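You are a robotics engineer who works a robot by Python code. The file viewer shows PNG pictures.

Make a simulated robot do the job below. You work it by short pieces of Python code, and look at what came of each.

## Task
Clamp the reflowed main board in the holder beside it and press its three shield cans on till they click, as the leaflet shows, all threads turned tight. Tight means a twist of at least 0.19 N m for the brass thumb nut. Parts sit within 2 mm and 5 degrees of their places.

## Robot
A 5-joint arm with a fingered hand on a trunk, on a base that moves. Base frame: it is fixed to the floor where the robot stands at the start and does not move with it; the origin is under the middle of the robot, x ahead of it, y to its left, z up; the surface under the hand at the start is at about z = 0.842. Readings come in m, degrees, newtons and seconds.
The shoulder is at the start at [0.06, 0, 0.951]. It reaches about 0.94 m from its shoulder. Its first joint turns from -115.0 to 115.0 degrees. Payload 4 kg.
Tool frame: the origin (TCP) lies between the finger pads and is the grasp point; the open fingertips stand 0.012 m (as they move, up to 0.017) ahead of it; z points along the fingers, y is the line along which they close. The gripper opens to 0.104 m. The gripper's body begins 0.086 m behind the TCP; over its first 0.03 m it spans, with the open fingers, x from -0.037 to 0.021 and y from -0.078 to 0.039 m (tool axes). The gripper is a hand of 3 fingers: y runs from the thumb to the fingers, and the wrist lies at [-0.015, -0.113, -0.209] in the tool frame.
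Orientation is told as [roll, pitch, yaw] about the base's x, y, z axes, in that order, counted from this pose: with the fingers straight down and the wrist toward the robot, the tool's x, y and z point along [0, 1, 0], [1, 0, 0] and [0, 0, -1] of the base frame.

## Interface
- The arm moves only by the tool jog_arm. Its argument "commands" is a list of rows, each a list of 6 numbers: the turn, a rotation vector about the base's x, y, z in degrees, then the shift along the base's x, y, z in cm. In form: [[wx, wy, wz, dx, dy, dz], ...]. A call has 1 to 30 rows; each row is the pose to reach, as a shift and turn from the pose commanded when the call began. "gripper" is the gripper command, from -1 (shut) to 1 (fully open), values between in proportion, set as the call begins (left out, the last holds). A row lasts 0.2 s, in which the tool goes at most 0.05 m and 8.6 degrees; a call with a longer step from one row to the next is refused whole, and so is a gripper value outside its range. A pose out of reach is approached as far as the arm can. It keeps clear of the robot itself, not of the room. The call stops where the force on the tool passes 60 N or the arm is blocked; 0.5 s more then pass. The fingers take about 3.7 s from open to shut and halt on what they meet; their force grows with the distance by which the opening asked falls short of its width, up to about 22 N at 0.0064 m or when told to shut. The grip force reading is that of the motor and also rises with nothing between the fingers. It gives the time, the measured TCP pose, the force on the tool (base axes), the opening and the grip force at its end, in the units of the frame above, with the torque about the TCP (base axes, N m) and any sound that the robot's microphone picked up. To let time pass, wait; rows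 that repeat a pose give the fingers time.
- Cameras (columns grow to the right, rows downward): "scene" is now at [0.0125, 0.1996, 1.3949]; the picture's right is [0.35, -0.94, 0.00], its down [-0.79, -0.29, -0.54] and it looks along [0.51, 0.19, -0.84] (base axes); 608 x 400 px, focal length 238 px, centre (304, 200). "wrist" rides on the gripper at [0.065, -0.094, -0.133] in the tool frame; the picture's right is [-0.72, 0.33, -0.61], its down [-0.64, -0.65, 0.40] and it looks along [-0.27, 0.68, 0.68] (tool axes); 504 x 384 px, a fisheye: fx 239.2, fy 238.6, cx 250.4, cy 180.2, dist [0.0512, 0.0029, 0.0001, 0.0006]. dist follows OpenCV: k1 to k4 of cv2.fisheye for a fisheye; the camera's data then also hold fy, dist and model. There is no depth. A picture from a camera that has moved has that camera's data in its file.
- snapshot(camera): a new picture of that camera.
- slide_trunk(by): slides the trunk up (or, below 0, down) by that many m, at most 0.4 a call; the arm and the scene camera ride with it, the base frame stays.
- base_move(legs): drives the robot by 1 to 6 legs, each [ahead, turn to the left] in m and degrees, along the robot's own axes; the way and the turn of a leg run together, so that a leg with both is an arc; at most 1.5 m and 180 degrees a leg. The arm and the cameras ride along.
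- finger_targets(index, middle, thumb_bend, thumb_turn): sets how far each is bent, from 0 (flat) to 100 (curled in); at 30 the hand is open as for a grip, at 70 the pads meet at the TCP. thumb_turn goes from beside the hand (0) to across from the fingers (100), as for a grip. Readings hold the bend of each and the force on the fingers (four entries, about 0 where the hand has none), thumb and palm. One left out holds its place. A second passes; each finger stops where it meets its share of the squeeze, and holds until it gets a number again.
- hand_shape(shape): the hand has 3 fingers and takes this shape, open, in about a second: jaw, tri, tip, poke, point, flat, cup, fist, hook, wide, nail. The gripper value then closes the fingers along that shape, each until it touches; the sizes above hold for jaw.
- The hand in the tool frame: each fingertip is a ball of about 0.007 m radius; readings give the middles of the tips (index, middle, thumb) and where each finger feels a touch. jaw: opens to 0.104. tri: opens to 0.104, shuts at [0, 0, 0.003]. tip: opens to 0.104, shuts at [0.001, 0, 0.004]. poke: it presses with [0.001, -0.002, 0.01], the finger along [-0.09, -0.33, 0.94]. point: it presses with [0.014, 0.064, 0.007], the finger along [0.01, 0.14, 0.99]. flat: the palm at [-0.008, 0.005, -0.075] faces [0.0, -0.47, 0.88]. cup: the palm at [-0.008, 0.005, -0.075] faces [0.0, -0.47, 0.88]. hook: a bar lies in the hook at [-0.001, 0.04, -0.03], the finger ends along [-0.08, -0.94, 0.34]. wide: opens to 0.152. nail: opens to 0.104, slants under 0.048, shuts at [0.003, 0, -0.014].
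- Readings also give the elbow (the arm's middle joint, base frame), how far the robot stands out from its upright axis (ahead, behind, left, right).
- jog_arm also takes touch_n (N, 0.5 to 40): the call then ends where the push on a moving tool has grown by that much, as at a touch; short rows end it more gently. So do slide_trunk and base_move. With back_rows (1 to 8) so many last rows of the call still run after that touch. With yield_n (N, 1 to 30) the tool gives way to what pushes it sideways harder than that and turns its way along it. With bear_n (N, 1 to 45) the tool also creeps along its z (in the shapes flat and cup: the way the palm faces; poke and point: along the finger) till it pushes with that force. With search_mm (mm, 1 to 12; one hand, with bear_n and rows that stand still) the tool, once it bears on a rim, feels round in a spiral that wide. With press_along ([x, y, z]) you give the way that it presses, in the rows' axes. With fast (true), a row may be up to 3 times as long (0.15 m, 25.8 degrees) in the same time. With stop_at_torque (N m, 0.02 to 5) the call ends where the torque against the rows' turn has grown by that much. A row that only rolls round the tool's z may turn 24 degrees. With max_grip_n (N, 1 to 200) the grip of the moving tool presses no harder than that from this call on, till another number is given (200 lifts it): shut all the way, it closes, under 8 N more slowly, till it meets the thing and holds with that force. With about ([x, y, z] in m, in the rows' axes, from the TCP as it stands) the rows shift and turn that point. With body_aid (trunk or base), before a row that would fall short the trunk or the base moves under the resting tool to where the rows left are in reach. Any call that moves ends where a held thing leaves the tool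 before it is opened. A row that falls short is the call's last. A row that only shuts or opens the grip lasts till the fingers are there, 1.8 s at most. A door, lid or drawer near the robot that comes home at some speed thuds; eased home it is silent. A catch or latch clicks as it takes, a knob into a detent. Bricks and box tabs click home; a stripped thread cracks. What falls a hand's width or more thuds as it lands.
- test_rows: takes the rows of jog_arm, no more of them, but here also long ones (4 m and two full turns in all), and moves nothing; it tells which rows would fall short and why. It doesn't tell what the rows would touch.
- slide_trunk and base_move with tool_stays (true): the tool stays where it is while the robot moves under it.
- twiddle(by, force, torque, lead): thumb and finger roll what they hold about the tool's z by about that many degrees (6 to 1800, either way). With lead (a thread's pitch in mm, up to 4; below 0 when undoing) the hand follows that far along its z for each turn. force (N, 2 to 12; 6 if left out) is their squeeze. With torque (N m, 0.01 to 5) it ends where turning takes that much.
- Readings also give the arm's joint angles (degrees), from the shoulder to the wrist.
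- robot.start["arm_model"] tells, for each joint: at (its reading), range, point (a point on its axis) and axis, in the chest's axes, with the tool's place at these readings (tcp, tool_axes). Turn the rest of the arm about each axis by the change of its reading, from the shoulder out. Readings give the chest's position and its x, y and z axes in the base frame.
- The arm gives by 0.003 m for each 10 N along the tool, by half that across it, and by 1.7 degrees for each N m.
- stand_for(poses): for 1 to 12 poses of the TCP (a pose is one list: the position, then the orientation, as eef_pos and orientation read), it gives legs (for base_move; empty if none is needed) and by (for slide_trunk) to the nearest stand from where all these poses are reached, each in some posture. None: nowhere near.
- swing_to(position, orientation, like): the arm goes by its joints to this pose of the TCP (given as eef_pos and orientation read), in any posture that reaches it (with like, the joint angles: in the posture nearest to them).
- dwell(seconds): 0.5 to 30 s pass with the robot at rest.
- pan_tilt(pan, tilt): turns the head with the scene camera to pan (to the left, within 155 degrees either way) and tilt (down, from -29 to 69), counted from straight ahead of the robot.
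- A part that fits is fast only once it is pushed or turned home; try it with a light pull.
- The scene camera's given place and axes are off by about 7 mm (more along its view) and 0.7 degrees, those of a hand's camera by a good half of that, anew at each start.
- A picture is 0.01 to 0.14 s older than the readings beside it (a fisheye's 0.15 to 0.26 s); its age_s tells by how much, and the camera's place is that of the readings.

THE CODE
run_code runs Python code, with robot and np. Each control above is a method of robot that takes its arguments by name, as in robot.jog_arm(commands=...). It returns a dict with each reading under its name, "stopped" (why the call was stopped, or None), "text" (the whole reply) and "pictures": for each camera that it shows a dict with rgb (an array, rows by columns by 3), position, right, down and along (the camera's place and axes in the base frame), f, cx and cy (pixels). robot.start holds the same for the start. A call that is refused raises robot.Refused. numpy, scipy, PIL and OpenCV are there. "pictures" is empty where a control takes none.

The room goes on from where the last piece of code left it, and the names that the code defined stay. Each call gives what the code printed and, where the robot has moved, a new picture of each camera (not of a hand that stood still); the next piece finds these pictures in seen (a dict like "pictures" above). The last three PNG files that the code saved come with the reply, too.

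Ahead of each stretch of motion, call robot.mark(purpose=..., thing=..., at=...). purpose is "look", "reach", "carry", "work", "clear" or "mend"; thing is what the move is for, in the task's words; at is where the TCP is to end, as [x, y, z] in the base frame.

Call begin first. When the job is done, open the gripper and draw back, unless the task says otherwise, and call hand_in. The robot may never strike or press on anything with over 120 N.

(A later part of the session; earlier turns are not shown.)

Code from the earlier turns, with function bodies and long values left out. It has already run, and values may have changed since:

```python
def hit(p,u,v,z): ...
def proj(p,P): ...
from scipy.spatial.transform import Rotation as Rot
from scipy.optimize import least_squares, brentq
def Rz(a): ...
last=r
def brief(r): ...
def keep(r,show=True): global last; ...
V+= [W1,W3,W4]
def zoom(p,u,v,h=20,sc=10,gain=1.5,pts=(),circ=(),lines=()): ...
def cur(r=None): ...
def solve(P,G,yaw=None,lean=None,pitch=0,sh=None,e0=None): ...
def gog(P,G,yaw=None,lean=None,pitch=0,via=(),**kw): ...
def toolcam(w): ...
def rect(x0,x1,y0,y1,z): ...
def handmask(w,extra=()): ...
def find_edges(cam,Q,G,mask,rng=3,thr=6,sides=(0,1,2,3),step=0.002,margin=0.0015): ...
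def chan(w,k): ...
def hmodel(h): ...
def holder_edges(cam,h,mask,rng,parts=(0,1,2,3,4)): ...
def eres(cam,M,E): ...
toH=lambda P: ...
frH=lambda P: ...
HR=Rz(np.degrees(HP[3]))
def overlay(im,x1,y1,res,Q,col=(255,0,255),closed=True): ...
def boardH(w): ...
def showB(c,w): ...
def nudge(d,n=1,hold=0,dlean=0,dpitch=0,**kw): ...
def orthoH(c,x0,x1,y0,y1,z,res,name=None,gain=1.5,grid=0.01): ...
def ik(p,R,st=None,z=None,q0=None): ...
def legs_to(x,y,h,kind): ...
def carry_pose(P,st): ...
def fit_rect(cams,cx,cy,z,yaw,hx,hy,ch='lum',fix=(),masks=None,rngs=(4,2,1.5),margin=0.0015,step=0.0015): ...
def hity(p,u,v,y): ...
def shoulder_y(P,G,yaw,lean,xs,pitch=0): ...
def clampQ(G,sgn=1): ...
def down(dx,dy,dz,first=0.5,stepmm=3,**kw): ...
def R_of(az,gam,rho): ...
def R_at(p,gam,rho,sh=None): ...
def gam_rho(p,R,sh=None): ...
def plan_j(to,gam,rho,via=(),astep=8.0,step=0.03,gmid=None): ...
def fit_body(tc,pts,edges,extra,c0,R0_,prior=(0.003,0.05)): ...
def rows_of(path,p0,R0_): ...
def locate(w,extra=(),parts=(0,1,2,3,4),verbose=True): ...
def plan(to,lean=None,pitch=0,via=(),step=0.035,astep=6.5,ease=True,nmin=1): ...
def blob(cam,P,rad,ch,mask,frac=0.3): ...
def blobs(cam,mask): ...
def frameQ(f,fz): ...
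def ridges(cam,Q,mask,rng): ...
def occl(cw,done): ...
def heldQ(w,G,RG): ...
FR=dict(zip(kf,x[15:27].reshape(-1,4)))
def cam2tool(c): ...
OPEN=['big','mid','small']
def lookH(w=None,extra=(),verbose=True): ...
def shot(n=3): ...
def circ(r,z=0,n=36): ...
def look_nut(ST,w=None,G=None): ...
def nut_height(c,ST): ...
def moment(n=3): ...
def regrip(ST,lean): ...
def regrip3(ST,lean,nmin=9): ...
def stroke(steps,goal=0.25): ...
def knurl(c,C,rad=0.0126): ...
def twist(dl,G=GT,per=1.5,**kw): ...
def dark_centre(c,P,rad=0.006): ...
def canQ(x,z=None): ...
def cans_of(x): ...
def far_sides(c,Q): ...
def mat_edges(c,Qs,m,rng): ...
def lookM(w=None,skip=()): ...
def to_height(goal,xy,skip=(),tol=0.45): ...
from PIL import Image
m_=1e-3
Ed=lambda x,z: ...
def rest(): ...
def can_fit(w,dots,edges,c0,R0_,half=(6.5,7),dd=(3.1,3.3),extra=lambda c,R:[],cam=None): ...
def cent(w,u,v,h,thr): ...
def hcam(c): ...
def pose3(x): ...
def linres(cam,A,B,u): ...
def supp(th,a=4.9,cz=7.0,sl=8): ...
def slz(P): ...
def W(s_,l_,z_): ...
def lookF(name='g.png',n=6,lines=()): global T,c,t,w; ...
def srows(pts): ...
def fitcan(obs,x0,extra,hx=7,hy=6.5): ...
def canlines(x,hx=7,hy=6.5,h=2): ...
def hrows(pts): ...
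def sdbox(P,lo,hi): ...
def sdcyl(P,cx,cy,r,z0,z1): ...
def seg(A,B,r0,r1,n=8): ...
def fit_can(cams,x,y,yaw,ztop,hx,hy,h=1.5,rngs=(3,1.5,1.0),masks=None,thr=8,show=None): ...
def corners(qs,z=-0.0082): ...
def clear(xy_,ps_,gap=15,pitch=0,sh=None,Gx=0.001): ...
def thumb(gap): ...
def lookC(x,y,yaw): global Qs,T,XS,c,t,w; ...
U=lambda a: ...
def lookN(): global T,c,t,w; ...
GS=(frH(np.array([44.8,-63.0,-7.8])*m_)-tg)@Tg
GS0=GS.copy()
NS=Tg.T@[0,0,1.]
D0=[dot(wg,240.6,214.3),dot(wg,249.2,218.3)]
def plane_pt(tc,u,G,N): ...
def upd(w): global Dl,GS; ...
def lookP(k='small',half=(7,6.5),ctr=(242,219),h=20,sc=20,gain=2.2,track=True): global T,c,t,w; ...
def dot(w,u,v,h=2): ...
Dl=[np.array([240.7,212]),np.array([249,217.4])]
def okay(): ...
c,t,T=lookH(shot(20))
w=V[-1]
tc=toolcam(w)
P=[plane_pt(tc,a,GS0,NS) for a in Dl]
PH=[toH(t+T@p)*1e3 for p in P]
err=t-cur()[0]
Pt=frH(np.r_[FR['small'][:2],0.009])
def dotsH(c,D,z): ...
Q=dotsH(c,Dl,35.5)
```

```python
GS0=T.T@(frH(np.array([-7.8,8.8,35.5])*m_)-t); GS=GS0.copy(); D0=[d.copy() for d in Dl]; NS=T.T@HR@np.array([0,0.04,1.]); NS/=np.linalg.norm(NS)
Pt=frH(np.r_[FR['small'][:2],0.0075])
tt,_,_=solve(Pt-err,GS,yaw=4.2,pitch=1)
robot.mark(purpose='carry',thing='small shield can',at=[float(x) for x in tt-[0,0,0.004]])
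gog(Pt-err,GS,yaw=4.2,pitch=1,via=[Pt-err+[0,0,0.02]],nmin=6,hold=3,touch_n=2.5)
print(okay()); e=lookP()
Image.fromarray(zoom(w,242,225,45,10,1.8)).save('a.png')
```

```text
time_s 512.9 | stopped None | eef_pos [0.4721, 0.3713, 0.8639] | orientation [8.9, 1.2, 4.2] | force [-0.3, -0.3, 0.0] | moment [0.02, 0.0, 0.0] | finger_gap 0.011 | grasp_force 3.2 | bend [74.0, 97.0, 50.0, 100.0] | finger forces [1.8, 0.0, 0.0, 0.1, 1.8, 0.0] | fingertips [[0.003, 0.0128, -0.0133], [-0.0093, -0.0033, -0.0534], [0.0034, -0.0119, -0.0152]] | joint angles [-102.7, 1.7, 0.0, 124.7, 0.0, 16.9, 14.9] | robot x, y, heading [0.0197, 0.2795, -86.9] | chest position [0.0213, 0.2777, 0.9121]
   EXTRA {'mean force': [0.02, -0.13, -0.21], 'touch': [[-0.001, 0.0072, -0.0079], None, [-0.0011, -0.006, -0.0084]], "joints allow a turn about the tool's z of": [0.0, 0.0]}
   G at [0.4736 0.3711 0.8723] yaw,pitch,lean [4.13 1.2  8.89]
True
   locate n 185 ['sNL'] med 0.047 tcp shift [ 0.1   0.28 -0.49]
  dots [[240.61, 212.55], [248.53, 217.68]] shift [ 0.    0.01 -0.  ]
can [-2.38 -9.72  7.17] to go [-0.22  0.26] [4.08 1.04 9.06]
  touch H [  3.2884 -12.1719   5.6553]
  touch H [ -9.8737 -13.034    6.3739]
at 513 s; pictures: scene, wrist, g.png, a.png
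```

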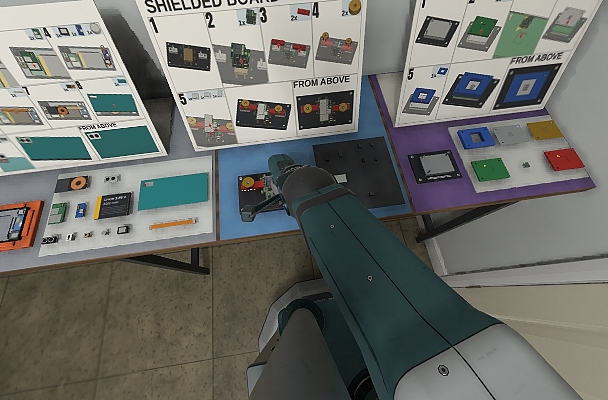

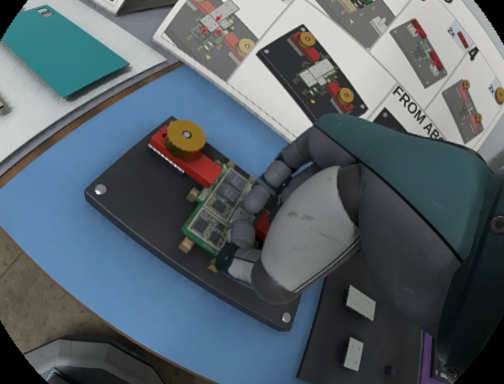

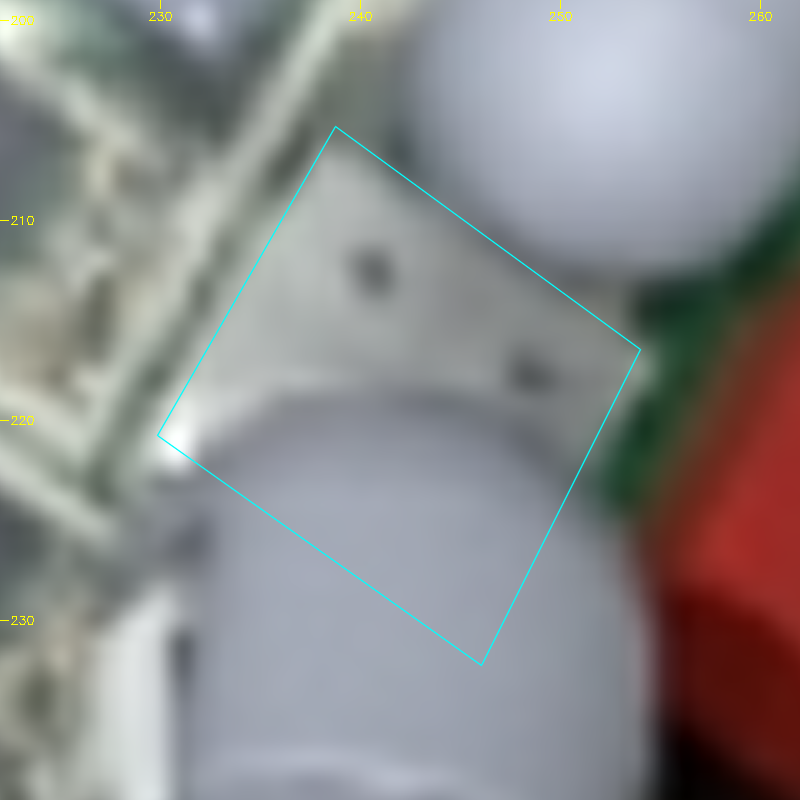

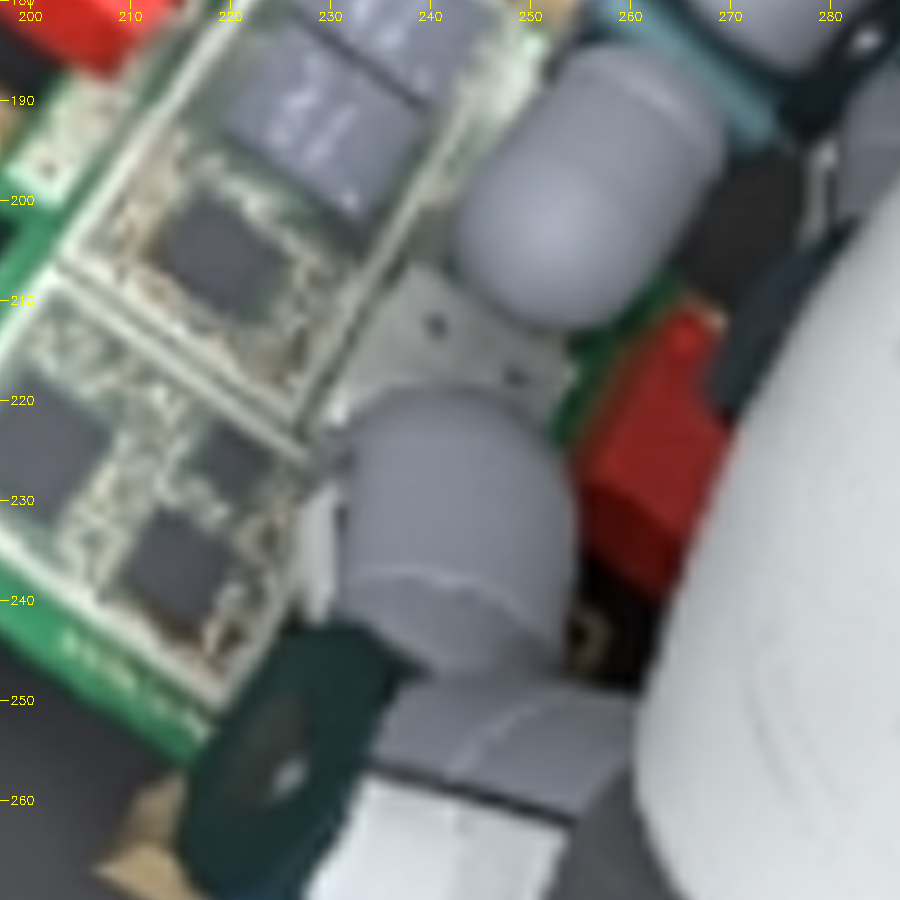

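```python
down(-0.22,0.3,5.0,first=1.0,stepmm=0.8,touch_n=1.0)
rest(); brief(last); e=lookP()
Image.fromarray(zoom(w,242,225,45,10,1.8)).save('a.png')
```

```text
time_s 514.4 | stopped stopped in row 5: the force on the tool changed by as much as was asked; the commanded pose now lies on the row's line, as far along as the tool got | eef_pos [0.4706, 0.3709, 0.8611] | orientation [8.9, 1.2, 4.2] | force [1.0, 0.2, -0.6] | moment [0.03, 0.05, -0.01] | finger_gap 0.0108 | grasp_force 3.0 | bend [74.0, 97.0, 50.0, 100.0] | finger forces [1.6, 0.0, 0.1, 0.1, 1.9, 0.0] | fingertips [[0.0036, 0.0117, -0.0143], [-0.0093, -0.0033, -0.0534], [0.0034, -0.0119, -0.0152]] | joint angles [-102.7, 1.8, 0.0, 125.0, 0.0, 16.4, 15.0] | robot x, y, heading [0.0197, 0.2795, -86.9] | chest position [0.0213, 0.2777, 0.9121]
   EXTRA {'touch': [[-0.0001, 0.0071, -0.0079], None, [0.0016, -0.0061, -0.0097]], "joints allow a turn about the tool's z of": [0.0, 0.0], 'stopped in row 5': "the force on the tool changed by as much as was asked; the commanded pose now lies on the row's line, as far along as the tool got"}
time_s 514.9 | stopped None | eef_pos [0.4707, 0.3709, 0.8611] | orientation [8.9, 1.2, 4.2] | force [-0.3, -0.2, -0.5] | moment [-0.03, 0.0, 0.0] | finger_gap 0.0108 | grasp_force 3.2 | bend [74.0, 97.0, 50.0, 100.0] | finger forces [1.6, 0.1, 0.0, 0.0, 1.9, 0.0] | fingertips [[0.0036, 0.0117, -0.0143], [-0.0093, -0.0033, -0.0534], [0.0034, -0.0119, -0.0152]] | joint angles [-102.7, 1.8, 0.0, 125.0, 0.0, 16.4, 15.0] | robot x, y, heading [0.0197, 0.2795, -86.9] | chest position [0.0214, 0.2777, 0.9121]
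   EXTRA {'mean force': [-0.41, -0.2, 0.12], 'touch': [[-0.0002, 0.0068, -0.0075], None, [0.0016, -0.0064, -0.0104]]}
   locate n 175 ['sNL'] med 0.044 tcp shift [-0.04  0.66 -1.  ]
  dots [[241.47, 212.08], [248.63, 218.22]] shift [-0.29  0.2  -0.07]
can [-3.15 -9.56  4.63] to go [0.55 0.1 ] [4.11 1.09 9.03]
  touch H [  1.8698 -10.8906   2.8337]
  touch H [-11.3192 -10.2592   6.2311]
at 515 s; pictures: scene, wrist, g.png, a.png
```

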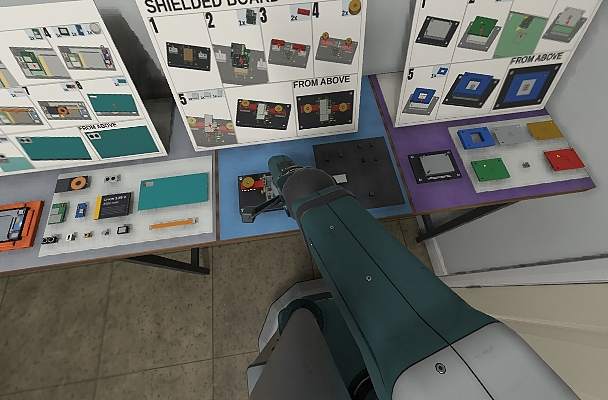

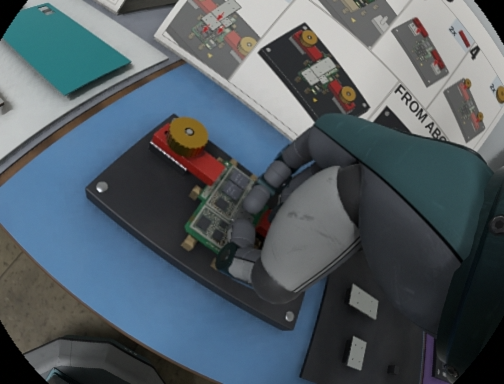

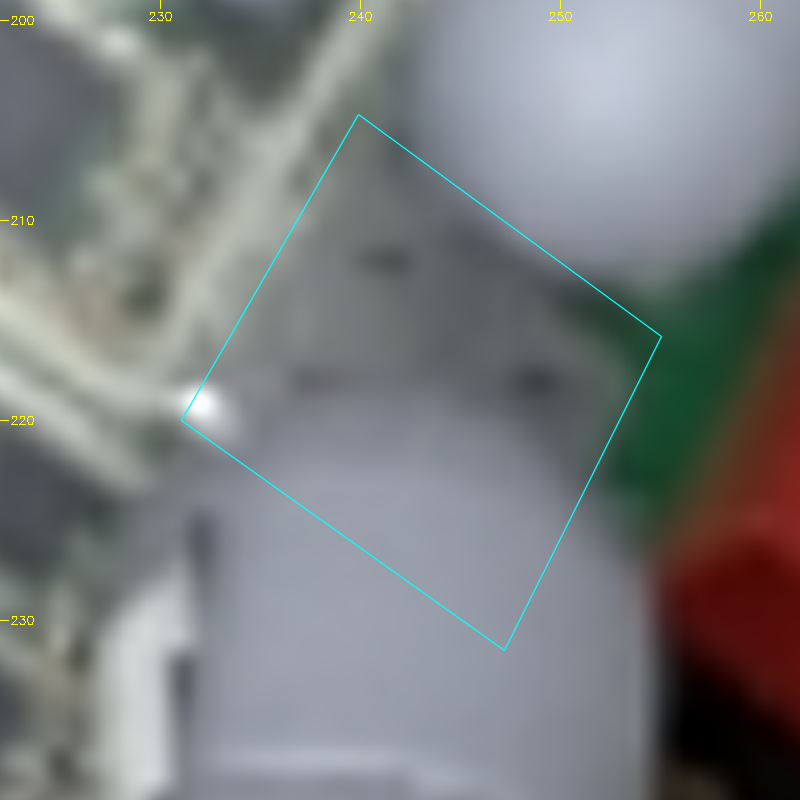

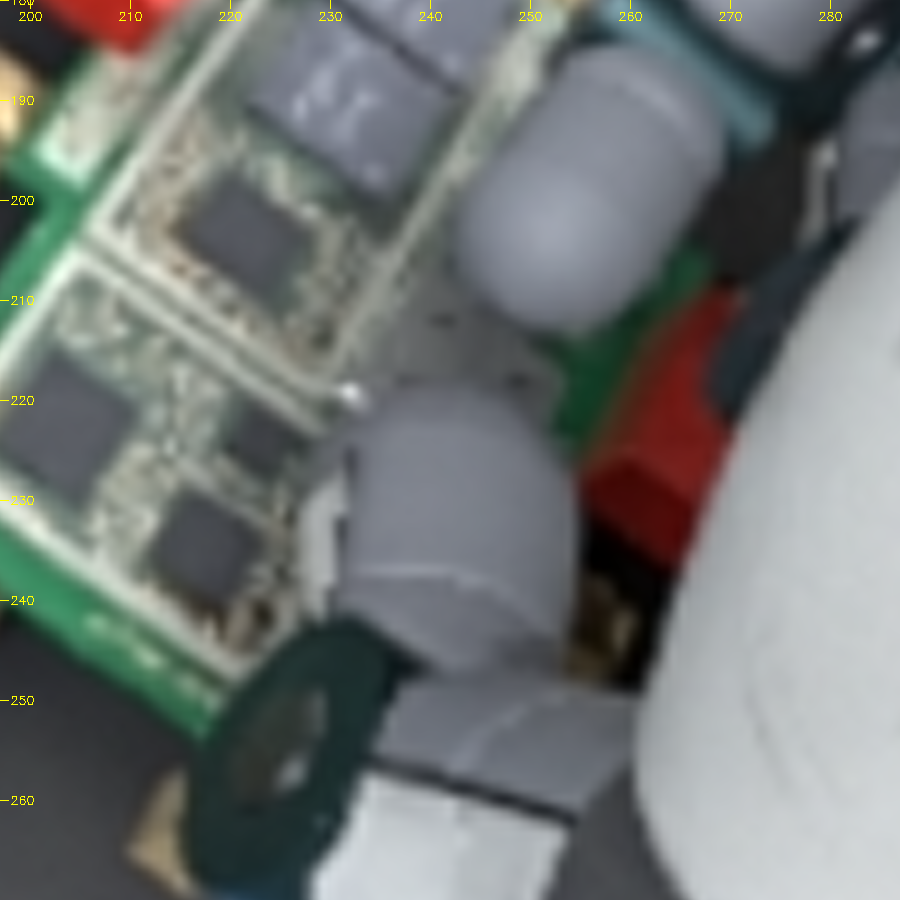

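```python
w=shot(16); c,t,T=lookH(w)
import cv2
def enh(w,u,v,h=20,sc=20,lo=None,hi=None):
    a=w['rgb'].astype(np.float32)
    M=np.array([[1/sc,0,u-h],[0,1/sc,v-h]],np.float32)
    b=cv2.warpAffine(a,M,(2*h*sc,2*h*sc),flags=cv2.INTER_CUBIC|cv2.WARP_INVERSE_MAP)
    return np.clip((b-lo)/(hi-lo)*255,0,255).astype(np.uint8)
Image.fromarray(enh(w,242,219,20,20,20,80)).save('a.png')
D3=[dot(w,*q) for q in [(241.4,212),(248.6,218.2),(237.5,218)]]; print(D3)
def pose_from_dots(c,D,M,x0,wz=None):
    hc=hcam(c)
    def f(X):
        R=Rot.from_euler('xyz',X[3:6],degrees=True).as_matrix(); Q=(X[:3]+np.array(M)@R.T)*m_
        r=(proj(hc,Q)-np.array(D)).ravel()
        return np.r_[r,(X[2]-x0[2])*(wz or 0.05)]
    so=least_squares(f,x0); return so.x,so.fun
for z in (3.5,4.5,5.5):
    print(pose_from_dots(c,D3,[[3.1,3.3,0],[3.1,-3.3,0],[-3.1,3.3,0]],np.array([-2.6,-9.5,z,0,0,0.]),3))
```

```text
locate n 175 ['sNL'] med 0.047 tcp shift [-0.03  0.66 -1.  ]
[array([241.4837, 212.0897]), array([248.5954, 218.2069]), array([237.4976, 218.0633])]
(array([-2.1751, -9.682 ,  3.4992,  2.7411,  4.7384, -3.6127]), array([-0.0774, -0.1022,  0.0591,  0.0784,  0.0207,  0.0218, -0.0025]))
(array([-2.8637, -9.4483,  4.4989,  3.0627,  5.1772, -3.4319]), array([-0.0986, -0.1313,  0.075 ,  0.1003,  0.0267,  0.0285, -0.0032]))
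(array([-3.5524, -9.2145,  5.4987,  3.3861,  5.6073, -3.2488]), array([-0.1199, -0.1611,  0.0908,  0.1224,  0.0329,  0.0355, -0.004 ]))
at 515 s; pictures: a.png
```

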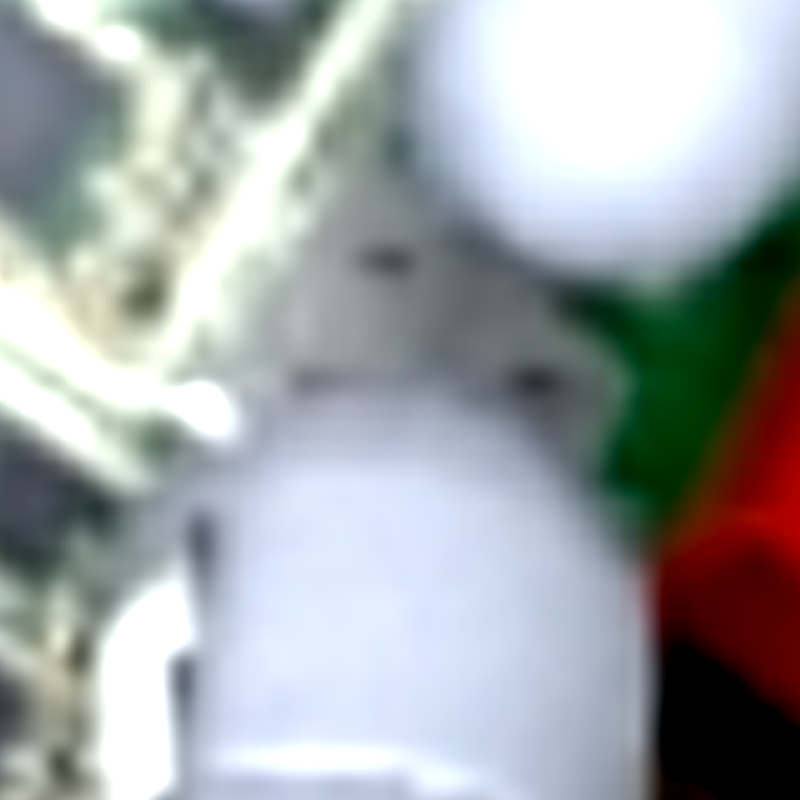

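```python
M3=[[3.1,3.3,0],[3.1,-3.3,0],[-3.1,3.3,0]]
GS0=T.T@(frH(np.array([-2.86,-9.45,4.5])*m_)-t); GS=GS0.copy(); Dl=D3[:2]; D0=[d.copy() for d in Dl]
err=t-cur()[0]
Pt=frH(np.array([-2.5,-9.47,4.0])*m_)
gog(Pt-err,GS,yaw=7.2,pitch=1.2,nmin=2,hold=3)
e=lookP()
Image.fromarray(enh(w,242,219,20,20,20,100)).save('a.png')
D3=[dot(w,*q) for q in D3]; print(D3)
for z in (3.5,4.0,4.5):
    print(pose_from_dots(c,D3,M3,np.array([-2.6,-9.5,z,0,0,0.]),3)[0])
```

```text
time_s 516.2 | stopped None | eef_pos [0.4715, 0.3693, 0.86] | orientation [6.4, 1.4, 7.4] | force [0.0, 0.7, -0.8] | moment [0.01, 0.01, 0.02] | finger_gap 0.0108 | grasp_force 3.0 | bend [74.0, 97.0, 50.0, 100.0] | finger forces [1.5, 0.0, 0.0, 0.0, 1.8, 0.1] | fingertips [[0.0036, 0.0117, -0.0143], [-0.0093, -0.0033, -0.0534], [0.0034, -0.0119, -0.0152]] | joint angles [-102.9, 2.3, 0.0, 124.2, 0.0, 17.4, 11.0] | robot x, y, heading [0.0197, 0.2795, -86.9] | chest position [0.0214, 0.2777, 0.9121]
   EXTRA {'mean force': [0.4, 0.11, 0.13], 'touch': [[-0.0001, 0.007, -0.0077], None, [0.0019, -0.006, -0.0094]], "joints allow a turn about the tool's z of": [0.0, 0.0]}
   G at [0.4739 0.3705 0.8688] yaw,pitch,lean [7.41 1.37 6.44]
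   locate n 181 ['sNL', 'sNR'] med 0.048 tcp shift [-0.06  0.94 -0.3 ]
  dots [[241.58, 212.04], [248.62, 218.16]] shift [-0.02  0.06 -0.01]
can [-2.22 -9.66  3.95] to go [-0.38  0.19] [7.43 1.17 6.68]
  touch H [  2.7276 -10.7707   2.5451]
  touch H [-10.3487 -10.4222   4.731 ]
[array([241.5752, 212.04  ]), array([248.6169, 218.1635]), array([237.3483, 218.1045])]
[-2.0057 -9.7181  3.4988  0.9576  2.5093 -0.5584]
[-2.3616 -9.6     3.9987  1.1299  2.7469 -0.4768]
[-2.7175 -9.4819  4.4986  1.3026  2.9819 -0.3944]
at 516 s; pictures: scene, wrist, g.png, a.png
```

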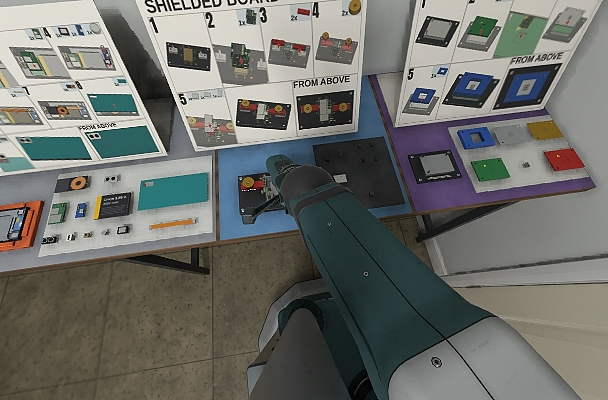

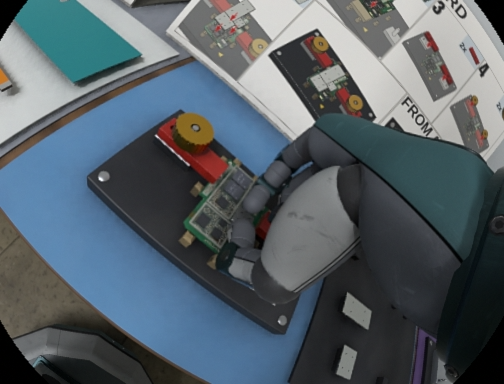

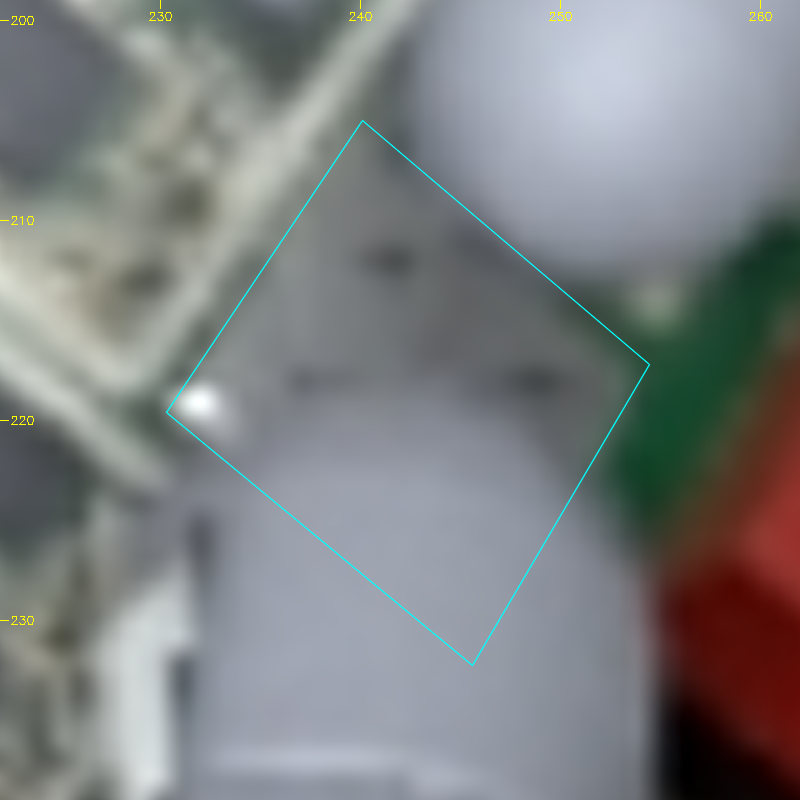

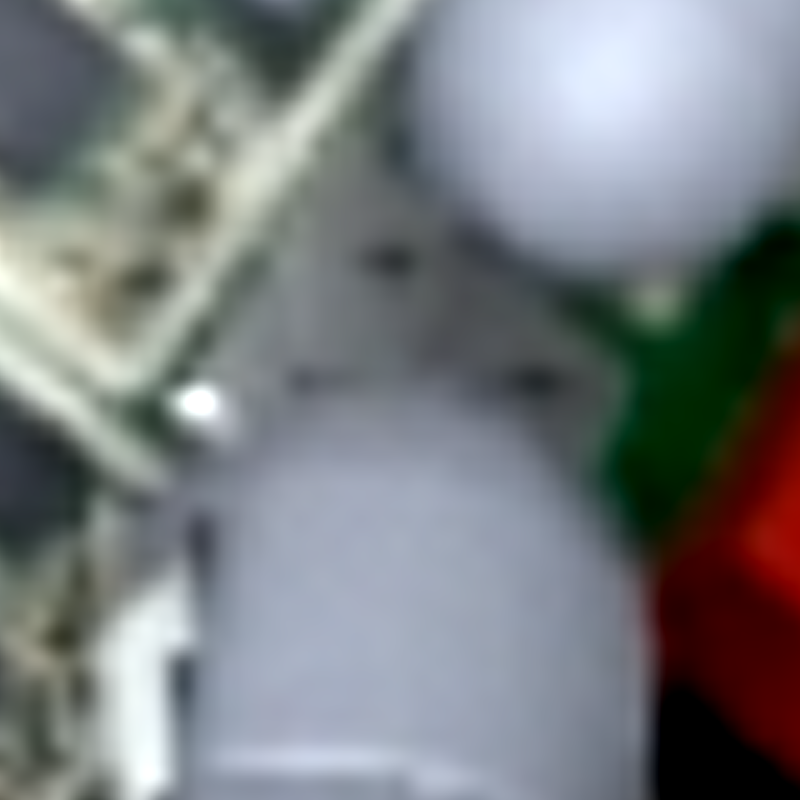

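```python
keep(robot.jog_arm(commands=[[0,0,0,-0.025,0.012,-0.07]]*4))
e=lookP()
Image.fromarray(enh(w,242,219,20,20,20,100)).save('a.png')
D3=[dot(w,*q) for q in D3]; print(D3)
for z in (3.0,3.5,4.0,4.5):
    print(pose_from_dots(c,D3,M3,np.array([-2.6,-9.5,z,0,0,0.]),3)[0])
```

```text
time_s 517.1 | stopped None | eef_pos [0.4715, 0.3693, 0.86] | orientation [6.4, 1.4, 7.4] | force [-0.1, 0.5, 0.7] | moment [0.02, 0.02, 0.01] | finger_gap 0.0108 | grasp_force 2.9 | bend [74.0, 97.0, 50.0, 100.0] | finger forces [1.6, 0.0, 0.0, 0.1, 2.0, 0.1] | fingertips [[0.0036, 0.0117, -0.0143], [-0.0093, -0.0033, -0.0534], [0.0034, -0.0119, -0.0152]] | joint angles [-102.9, 2.3, 0.0, 124.2, 0.0, 17.4, 11.0] | robot x, y, heading [0.0197, 0.2795, -86.9] | chest position [0.0214, 0.2777, 0.9121]
   EXTRA {'mean force': [-0.2, -0.36, 0.3], 'touch': [[0.0005, 0.0077, -0.0088], None, [0.0022, -0.0064, -0.0097]], "joints allow a turn about the tool's z of": [0.0, 0.0]}
   locate n 181 ['sNL', 'sNR'] med 0.046 tcp shift [ 0.07  0.97 -0.41]
  dots [[241.53, 212.07], [248.65, 218.14]] shift [-0.02  0.05 -0.  ]
can [-2.1  -9.63  3.84] to go [-0.51  0.16] [7.39 1.19 6.67]
  touch H [  3.5256 -10.1994   3.579 ]
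  touch H [-10.6376 -10.1678   4.962 ]
[array([241.53  , 212.0731]), array([248.6487, 218.14  ]), array([237.449 , 218.1082])]
[-1.5554 -9.8116  2.999   0.2337  3.5526 -0.3516]
[-1.911  -9.6931  3.4989  0.4008  3.7865 -0.2708]
[-2.2666 -9.5746  3.9987  0.5684  4.0179 -0.1893]
[-2.6222 -9.4561  4.4986  0.7361  4.247  -0.1072]
at 517 s; pictures: scene, wrist, g.png, a.png
```

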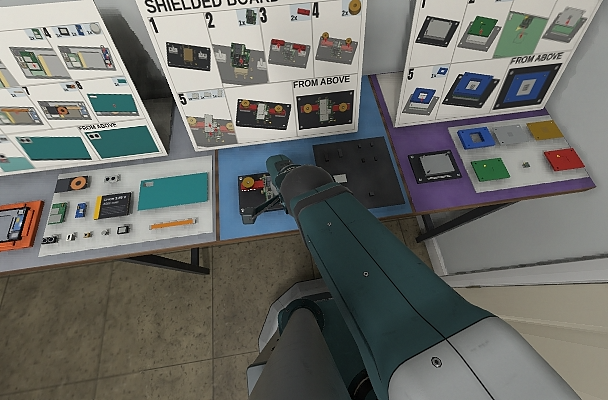

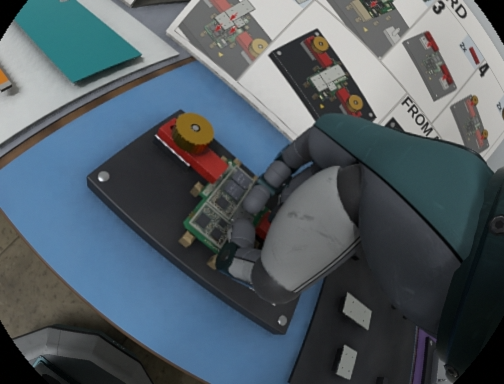

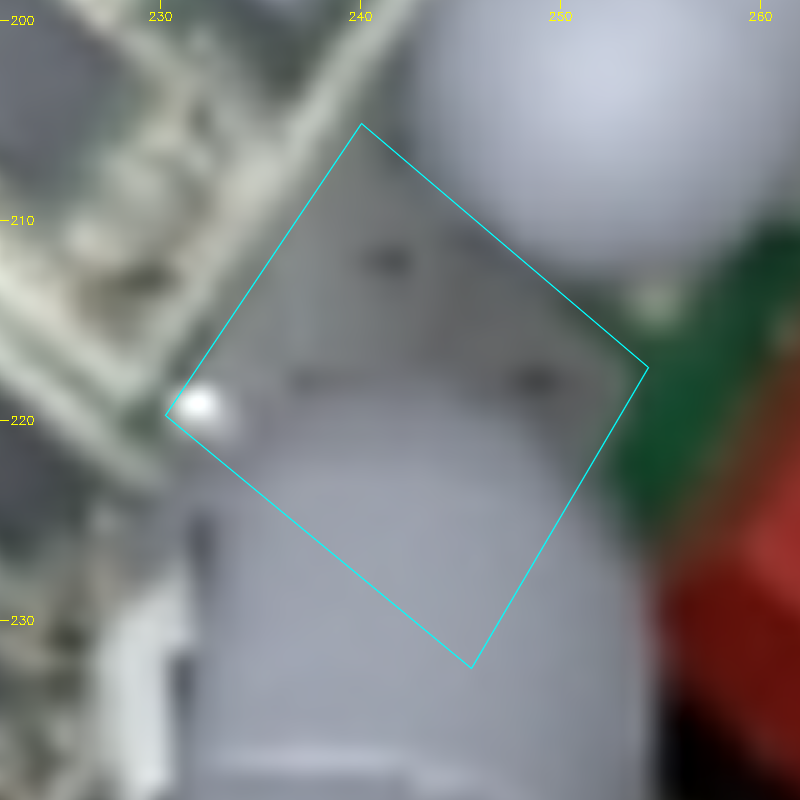

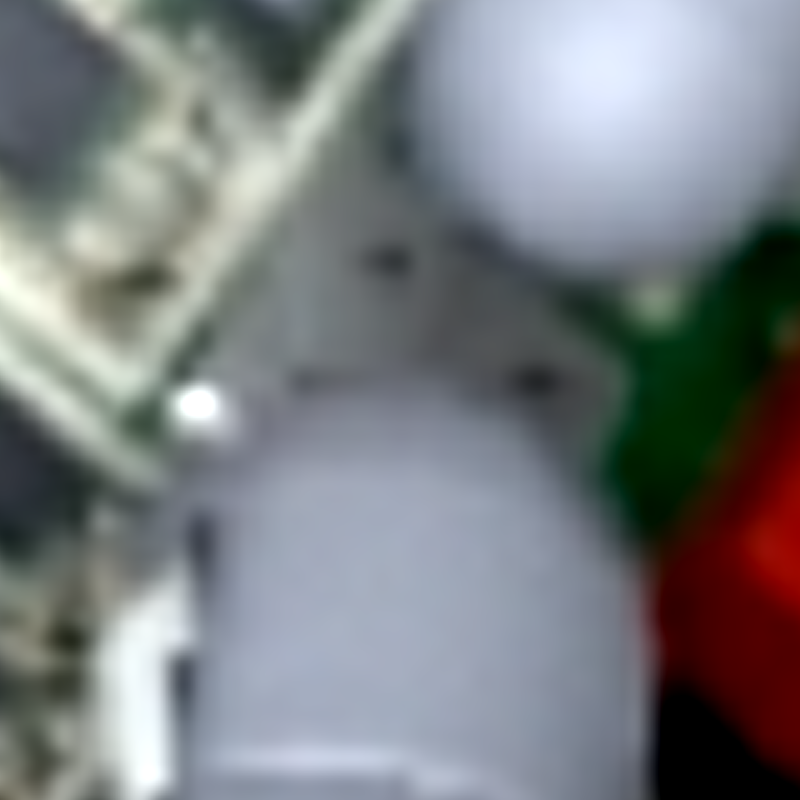

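```python
keep(robot.jog_arm(commands=[[0,0,0,0.0,0.0,-0.08]]*4))
e=lookP()
Image.fromarray(enh(w,242,219,20,20,20,100)).save('a.png')
D3=[dot(w,*q) for q in D3]; print(D3)
for z in (3.0,3.5,4.0,4.5):
    print(pose_from_dots(c,D3,M3,np.array([-2.6,-9.5,z,0,0,0.]),3)[0])
```

```text
time_s 518.0 | stopped None | eef_pos [0.4721, 0.3706, 0.8602] | orientation [6.4, 1.5, 7.4] | force [1.6, -0.1, 1.3] | moment [0.02, 0.03, -0.05] | finger_gap 0.0109 | grasp_force 2.7 | bend [74.0, 97.0, 50.0, 100.0] | finger forces [2.2, 0.1, 0.1, 0.0, 2.7, 0.0] | fingertips [[0.0034, 0.0129, -0.0137], [-0.0093, -0.0033, -0.0534], [0.0034, -0.0119, -0.0152]] | joint angles [-102.9, 2.4, 0.0, 124.2, 0.0, 17.3, 11.0] | robot x, y, heading [0.0197, 0.2794, -86.9] | chest position [0.0214, 0.2776, 0.9121]
   EXTRA {'mean force': [1.05, -1.22, 0.88], 'touch': [[0.0001, 0.0068, -0.0079], None, [0.002, -0.0103, -0.0103]], "joints allow a turn about the tool's z of": [0.0, 0.0]}
   locate n 179 ['sNL', 'sNR'] med 0.049 tcp shift [ 0.26  0.74 -0.78]
  dots [[241.7, 212.06], [248.57, 218.3]] shift [-0.07  0.02 -0.01]
can [-1.79 -9.63  3.04] to go [-0.81  0.16] [7.39 1.22 6.66]
  touch H [  2.9753 -10.5443   1.8532]
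  touch H [-14.1391 -10.8129   4.8205]
[array([241.6974, 212.0647]), array([248.5724, 218.2985]), array([237.4654, 217.9808])]
[-1.8263 -9.5723  2.9986  2.1476  3.6831 -1.1609]
[-2.1818 -9.4536  3.4985  2.3153  3.9059 -1.0753]
[-2.5373 -9.3349  3.9983  2.4833  4.1265 -0.9892]
[-2.8928 -9.2161  4.4982  2.6515  4.3449 -0.9024]
at 518 s; pictures: scene, wrist, g.png, a.png
```

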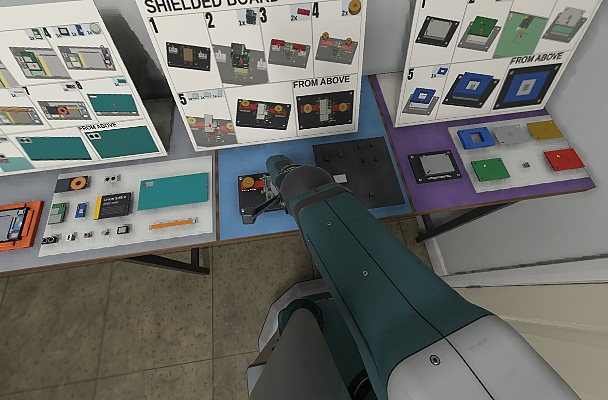

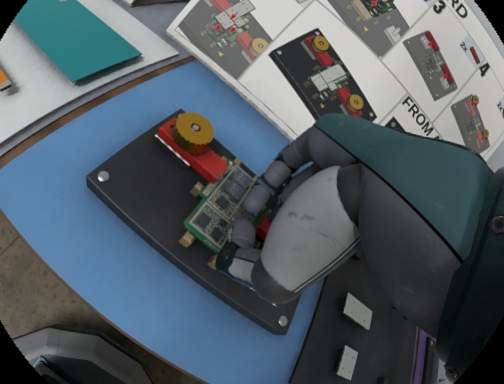

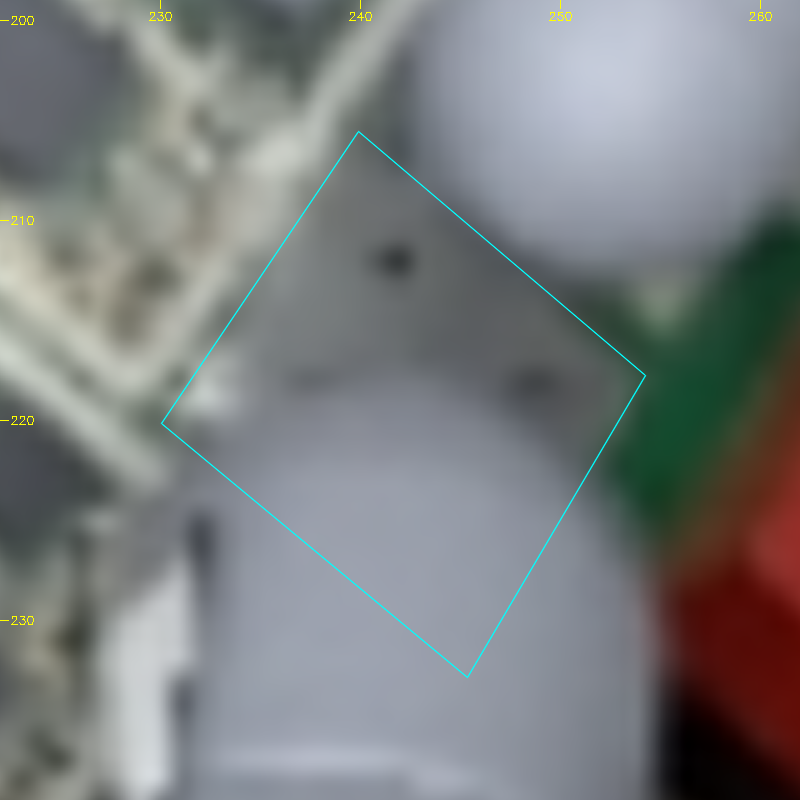

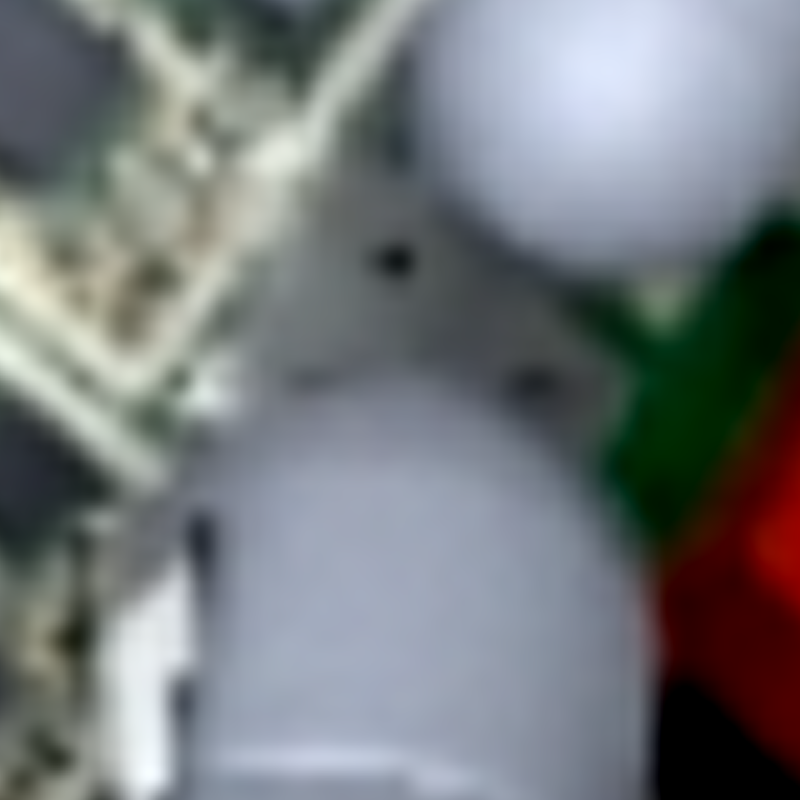

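```python
robot.mark(purpose='clear',thing='small shield can',at=[0.472,0.3706,0.866])
keep(robot.jog_arm(commands=[[0,0,0,0.0,0.0,0.02]]*4,gripper=-0.72))
e=lookP()
Image.fromarray(enh(w,242,219,20,20,20,100)).save('a.png')
D3=[dot(w,*q) for q in D3]; print(D3)
for z in (2.5,3.0,3.5,4.0):
    print(pose_from_dots(c,D3,M3,np.array([-2.6,-9.5,z,0,0,0.]),3)[0])
```

```text
time_s 519.2 | stopped None | eef_pos [0.4718, 0.3706, 0.8583] | orientation [6.4, 1.5, 7.4] | force [1.3, 0.3, 1.4] | moment [-0.03, 0.04, -0.04] | finger_gap 0.014 | grasp_force 0.0 | bend [73.0, 97.0, 50.0, 100.0] | finger forces [0.0, 0.1, 0.0, 0.1, 1.3, 0.0] | fingertips [[0.0025, 0.0153, -0.0139], [-0.0093, -0.0033, -0.0534], [0.0029, -0.0133, -0.0163]] | joint angles [-103.0, 2.3, 0.0, 124.3, 0.0, 17.3, 11.1] | robot x, y, heading [0.0197, 0.2795, -86.9] | chest position [0.0214, 0.2777, 0.9121]
   EXTRA {'mean force': [0.58, 0.05, 0.55], 'touch': [None, None, [0.0013, -0.0156, -0.0091]], "joints allow a turn about the tool's z of": [0.0, 0.0]}
   locate n 182 ['sNL', 'sNR'] med 0.046 tcp shift [-0.33  0.34 -0.18]
  dots [[242.98, 211.32], [249.85, 217.3]] shift [-0.6   1.17 -0.15]
can [-1.49 -9.71  3.01] to go [-1.12  0.25] [7.42 1.23 6.7 ]
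  touch H [-20.2747 -11.6221   3.5871]
[array([242.9829, 211.3192]), array([249.8524, 217.3025]), array([238.3641, 218.1488])]
[-1.6069 -9.7918  2.499   6.3451 -8.014   2.1051]
[-1.9667 -9.6709  2.9989  6.5509 -7.7395  2.1663]
[-2.3266 -9.5501  3.4988  6.7553 -7.4683  2.2281]
[-2.6864 -9.4292  3.9987  6.9584 -7.2002  2.2905]
at 519 s; pictures: scene, wrist, g.png, a.png
```

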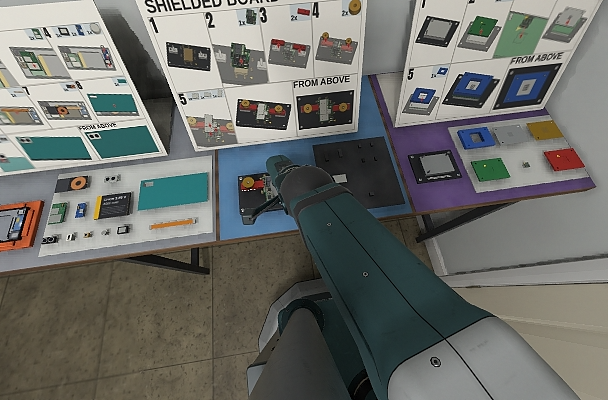

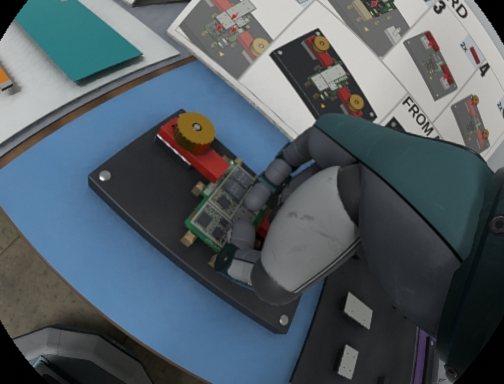

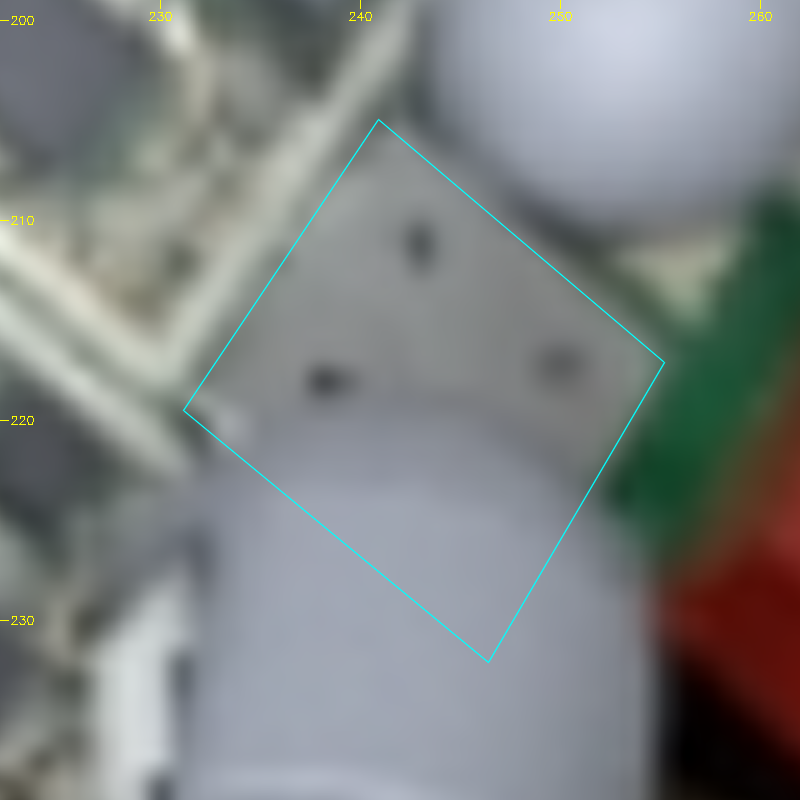

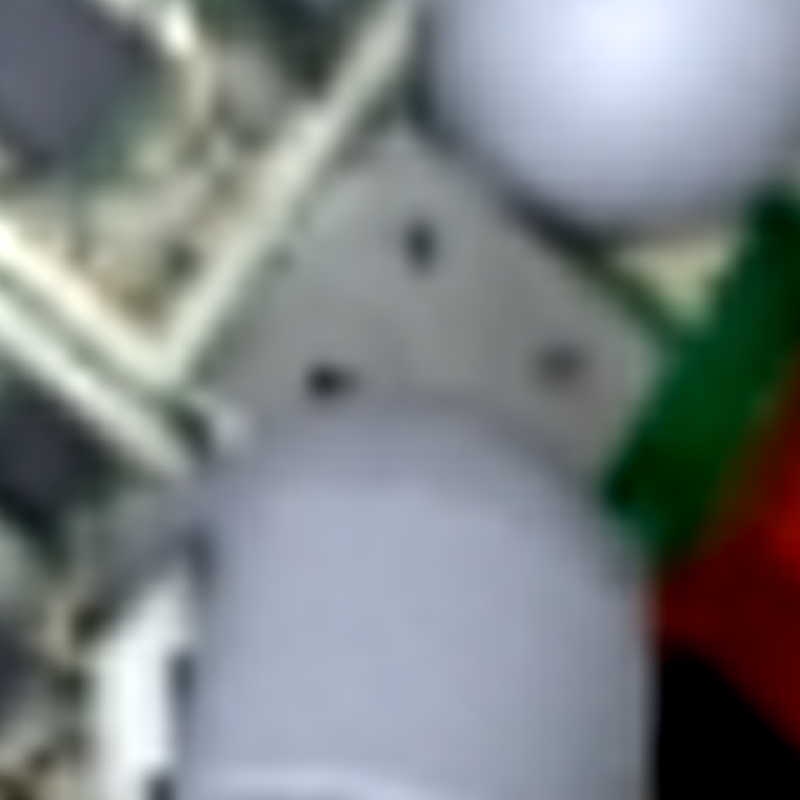

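```python
robot.mark(purpose='clear',thing='small shield can',at=[0.4728,0.3706,0.889])
keep(robot.jog_arm(commands=[[0,0,0,0.09,0,0.08],[0,0,0,0.11,0,0.4],[0,0,0,0.11,0,1.2],[0,0,0,0.11,0,2.3]]+[[0,0,0,0.11,0,3.0]]*4))
OPEN.remove('small')
w=shot(8); c,t,T=lookH(w)
def canlines(c,k,z):
    f=FR[k]; return proj(c,frH(np.r_[f[:2],z*m_]+rect(-f[2]-m_,f[2]+m_,-f[3]-m_,f[3]+m_,0)@Rz(0.22).T))
u=proj(c,frH(np.r_[FR['small'][:2],0.003]))
Image.fromarray(zoom(w,*np.ravel(u).round().astype(int),25,16,2.0,lines=[canlines(c,'small',3.0)])).save('g.png')
```

```text
time_s 520.9 | stopped None | eef_pos [0.4731, 0.3699, 0.8886] | orientation [6.3, 1.4, 7.4] | force [0.0, 0.4, -0.1] | moment [-0.01, 0.02, 0.0] | finger_gap 0.0145 | grasp_force 0.1 | bend [73.0, 93.0, 50.0, 100.0] | finger forces [0.0, 0.0, 0.1, 0.0, 0.0, 0.0] | fingertips [[0.0025, 0.0153, -0.0139], [-0.0097, -0.0036, -0.0474], [0.0014, -0.0152, -0.015]] | joint angles [-102.9, 0.1, 0.0, 121.5, 0.0, 22.2, 11.0] | robot x, y, heading [0.0197, 0.2795, -86.9] | chest position [0.0213, 0.2777, 0.9121]
   EXTRA {'mean force': [0.0, 0.0, -0.04], "joints allow a turn about the tool's z of": [0.0, 0.0]}
   locate n 232 ['sNL', 'sNR'] med 0.048 tcp shift [-0.21  0.23 -0.3 ]
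at 521 s; pictures: scene, wrist, g.png
```

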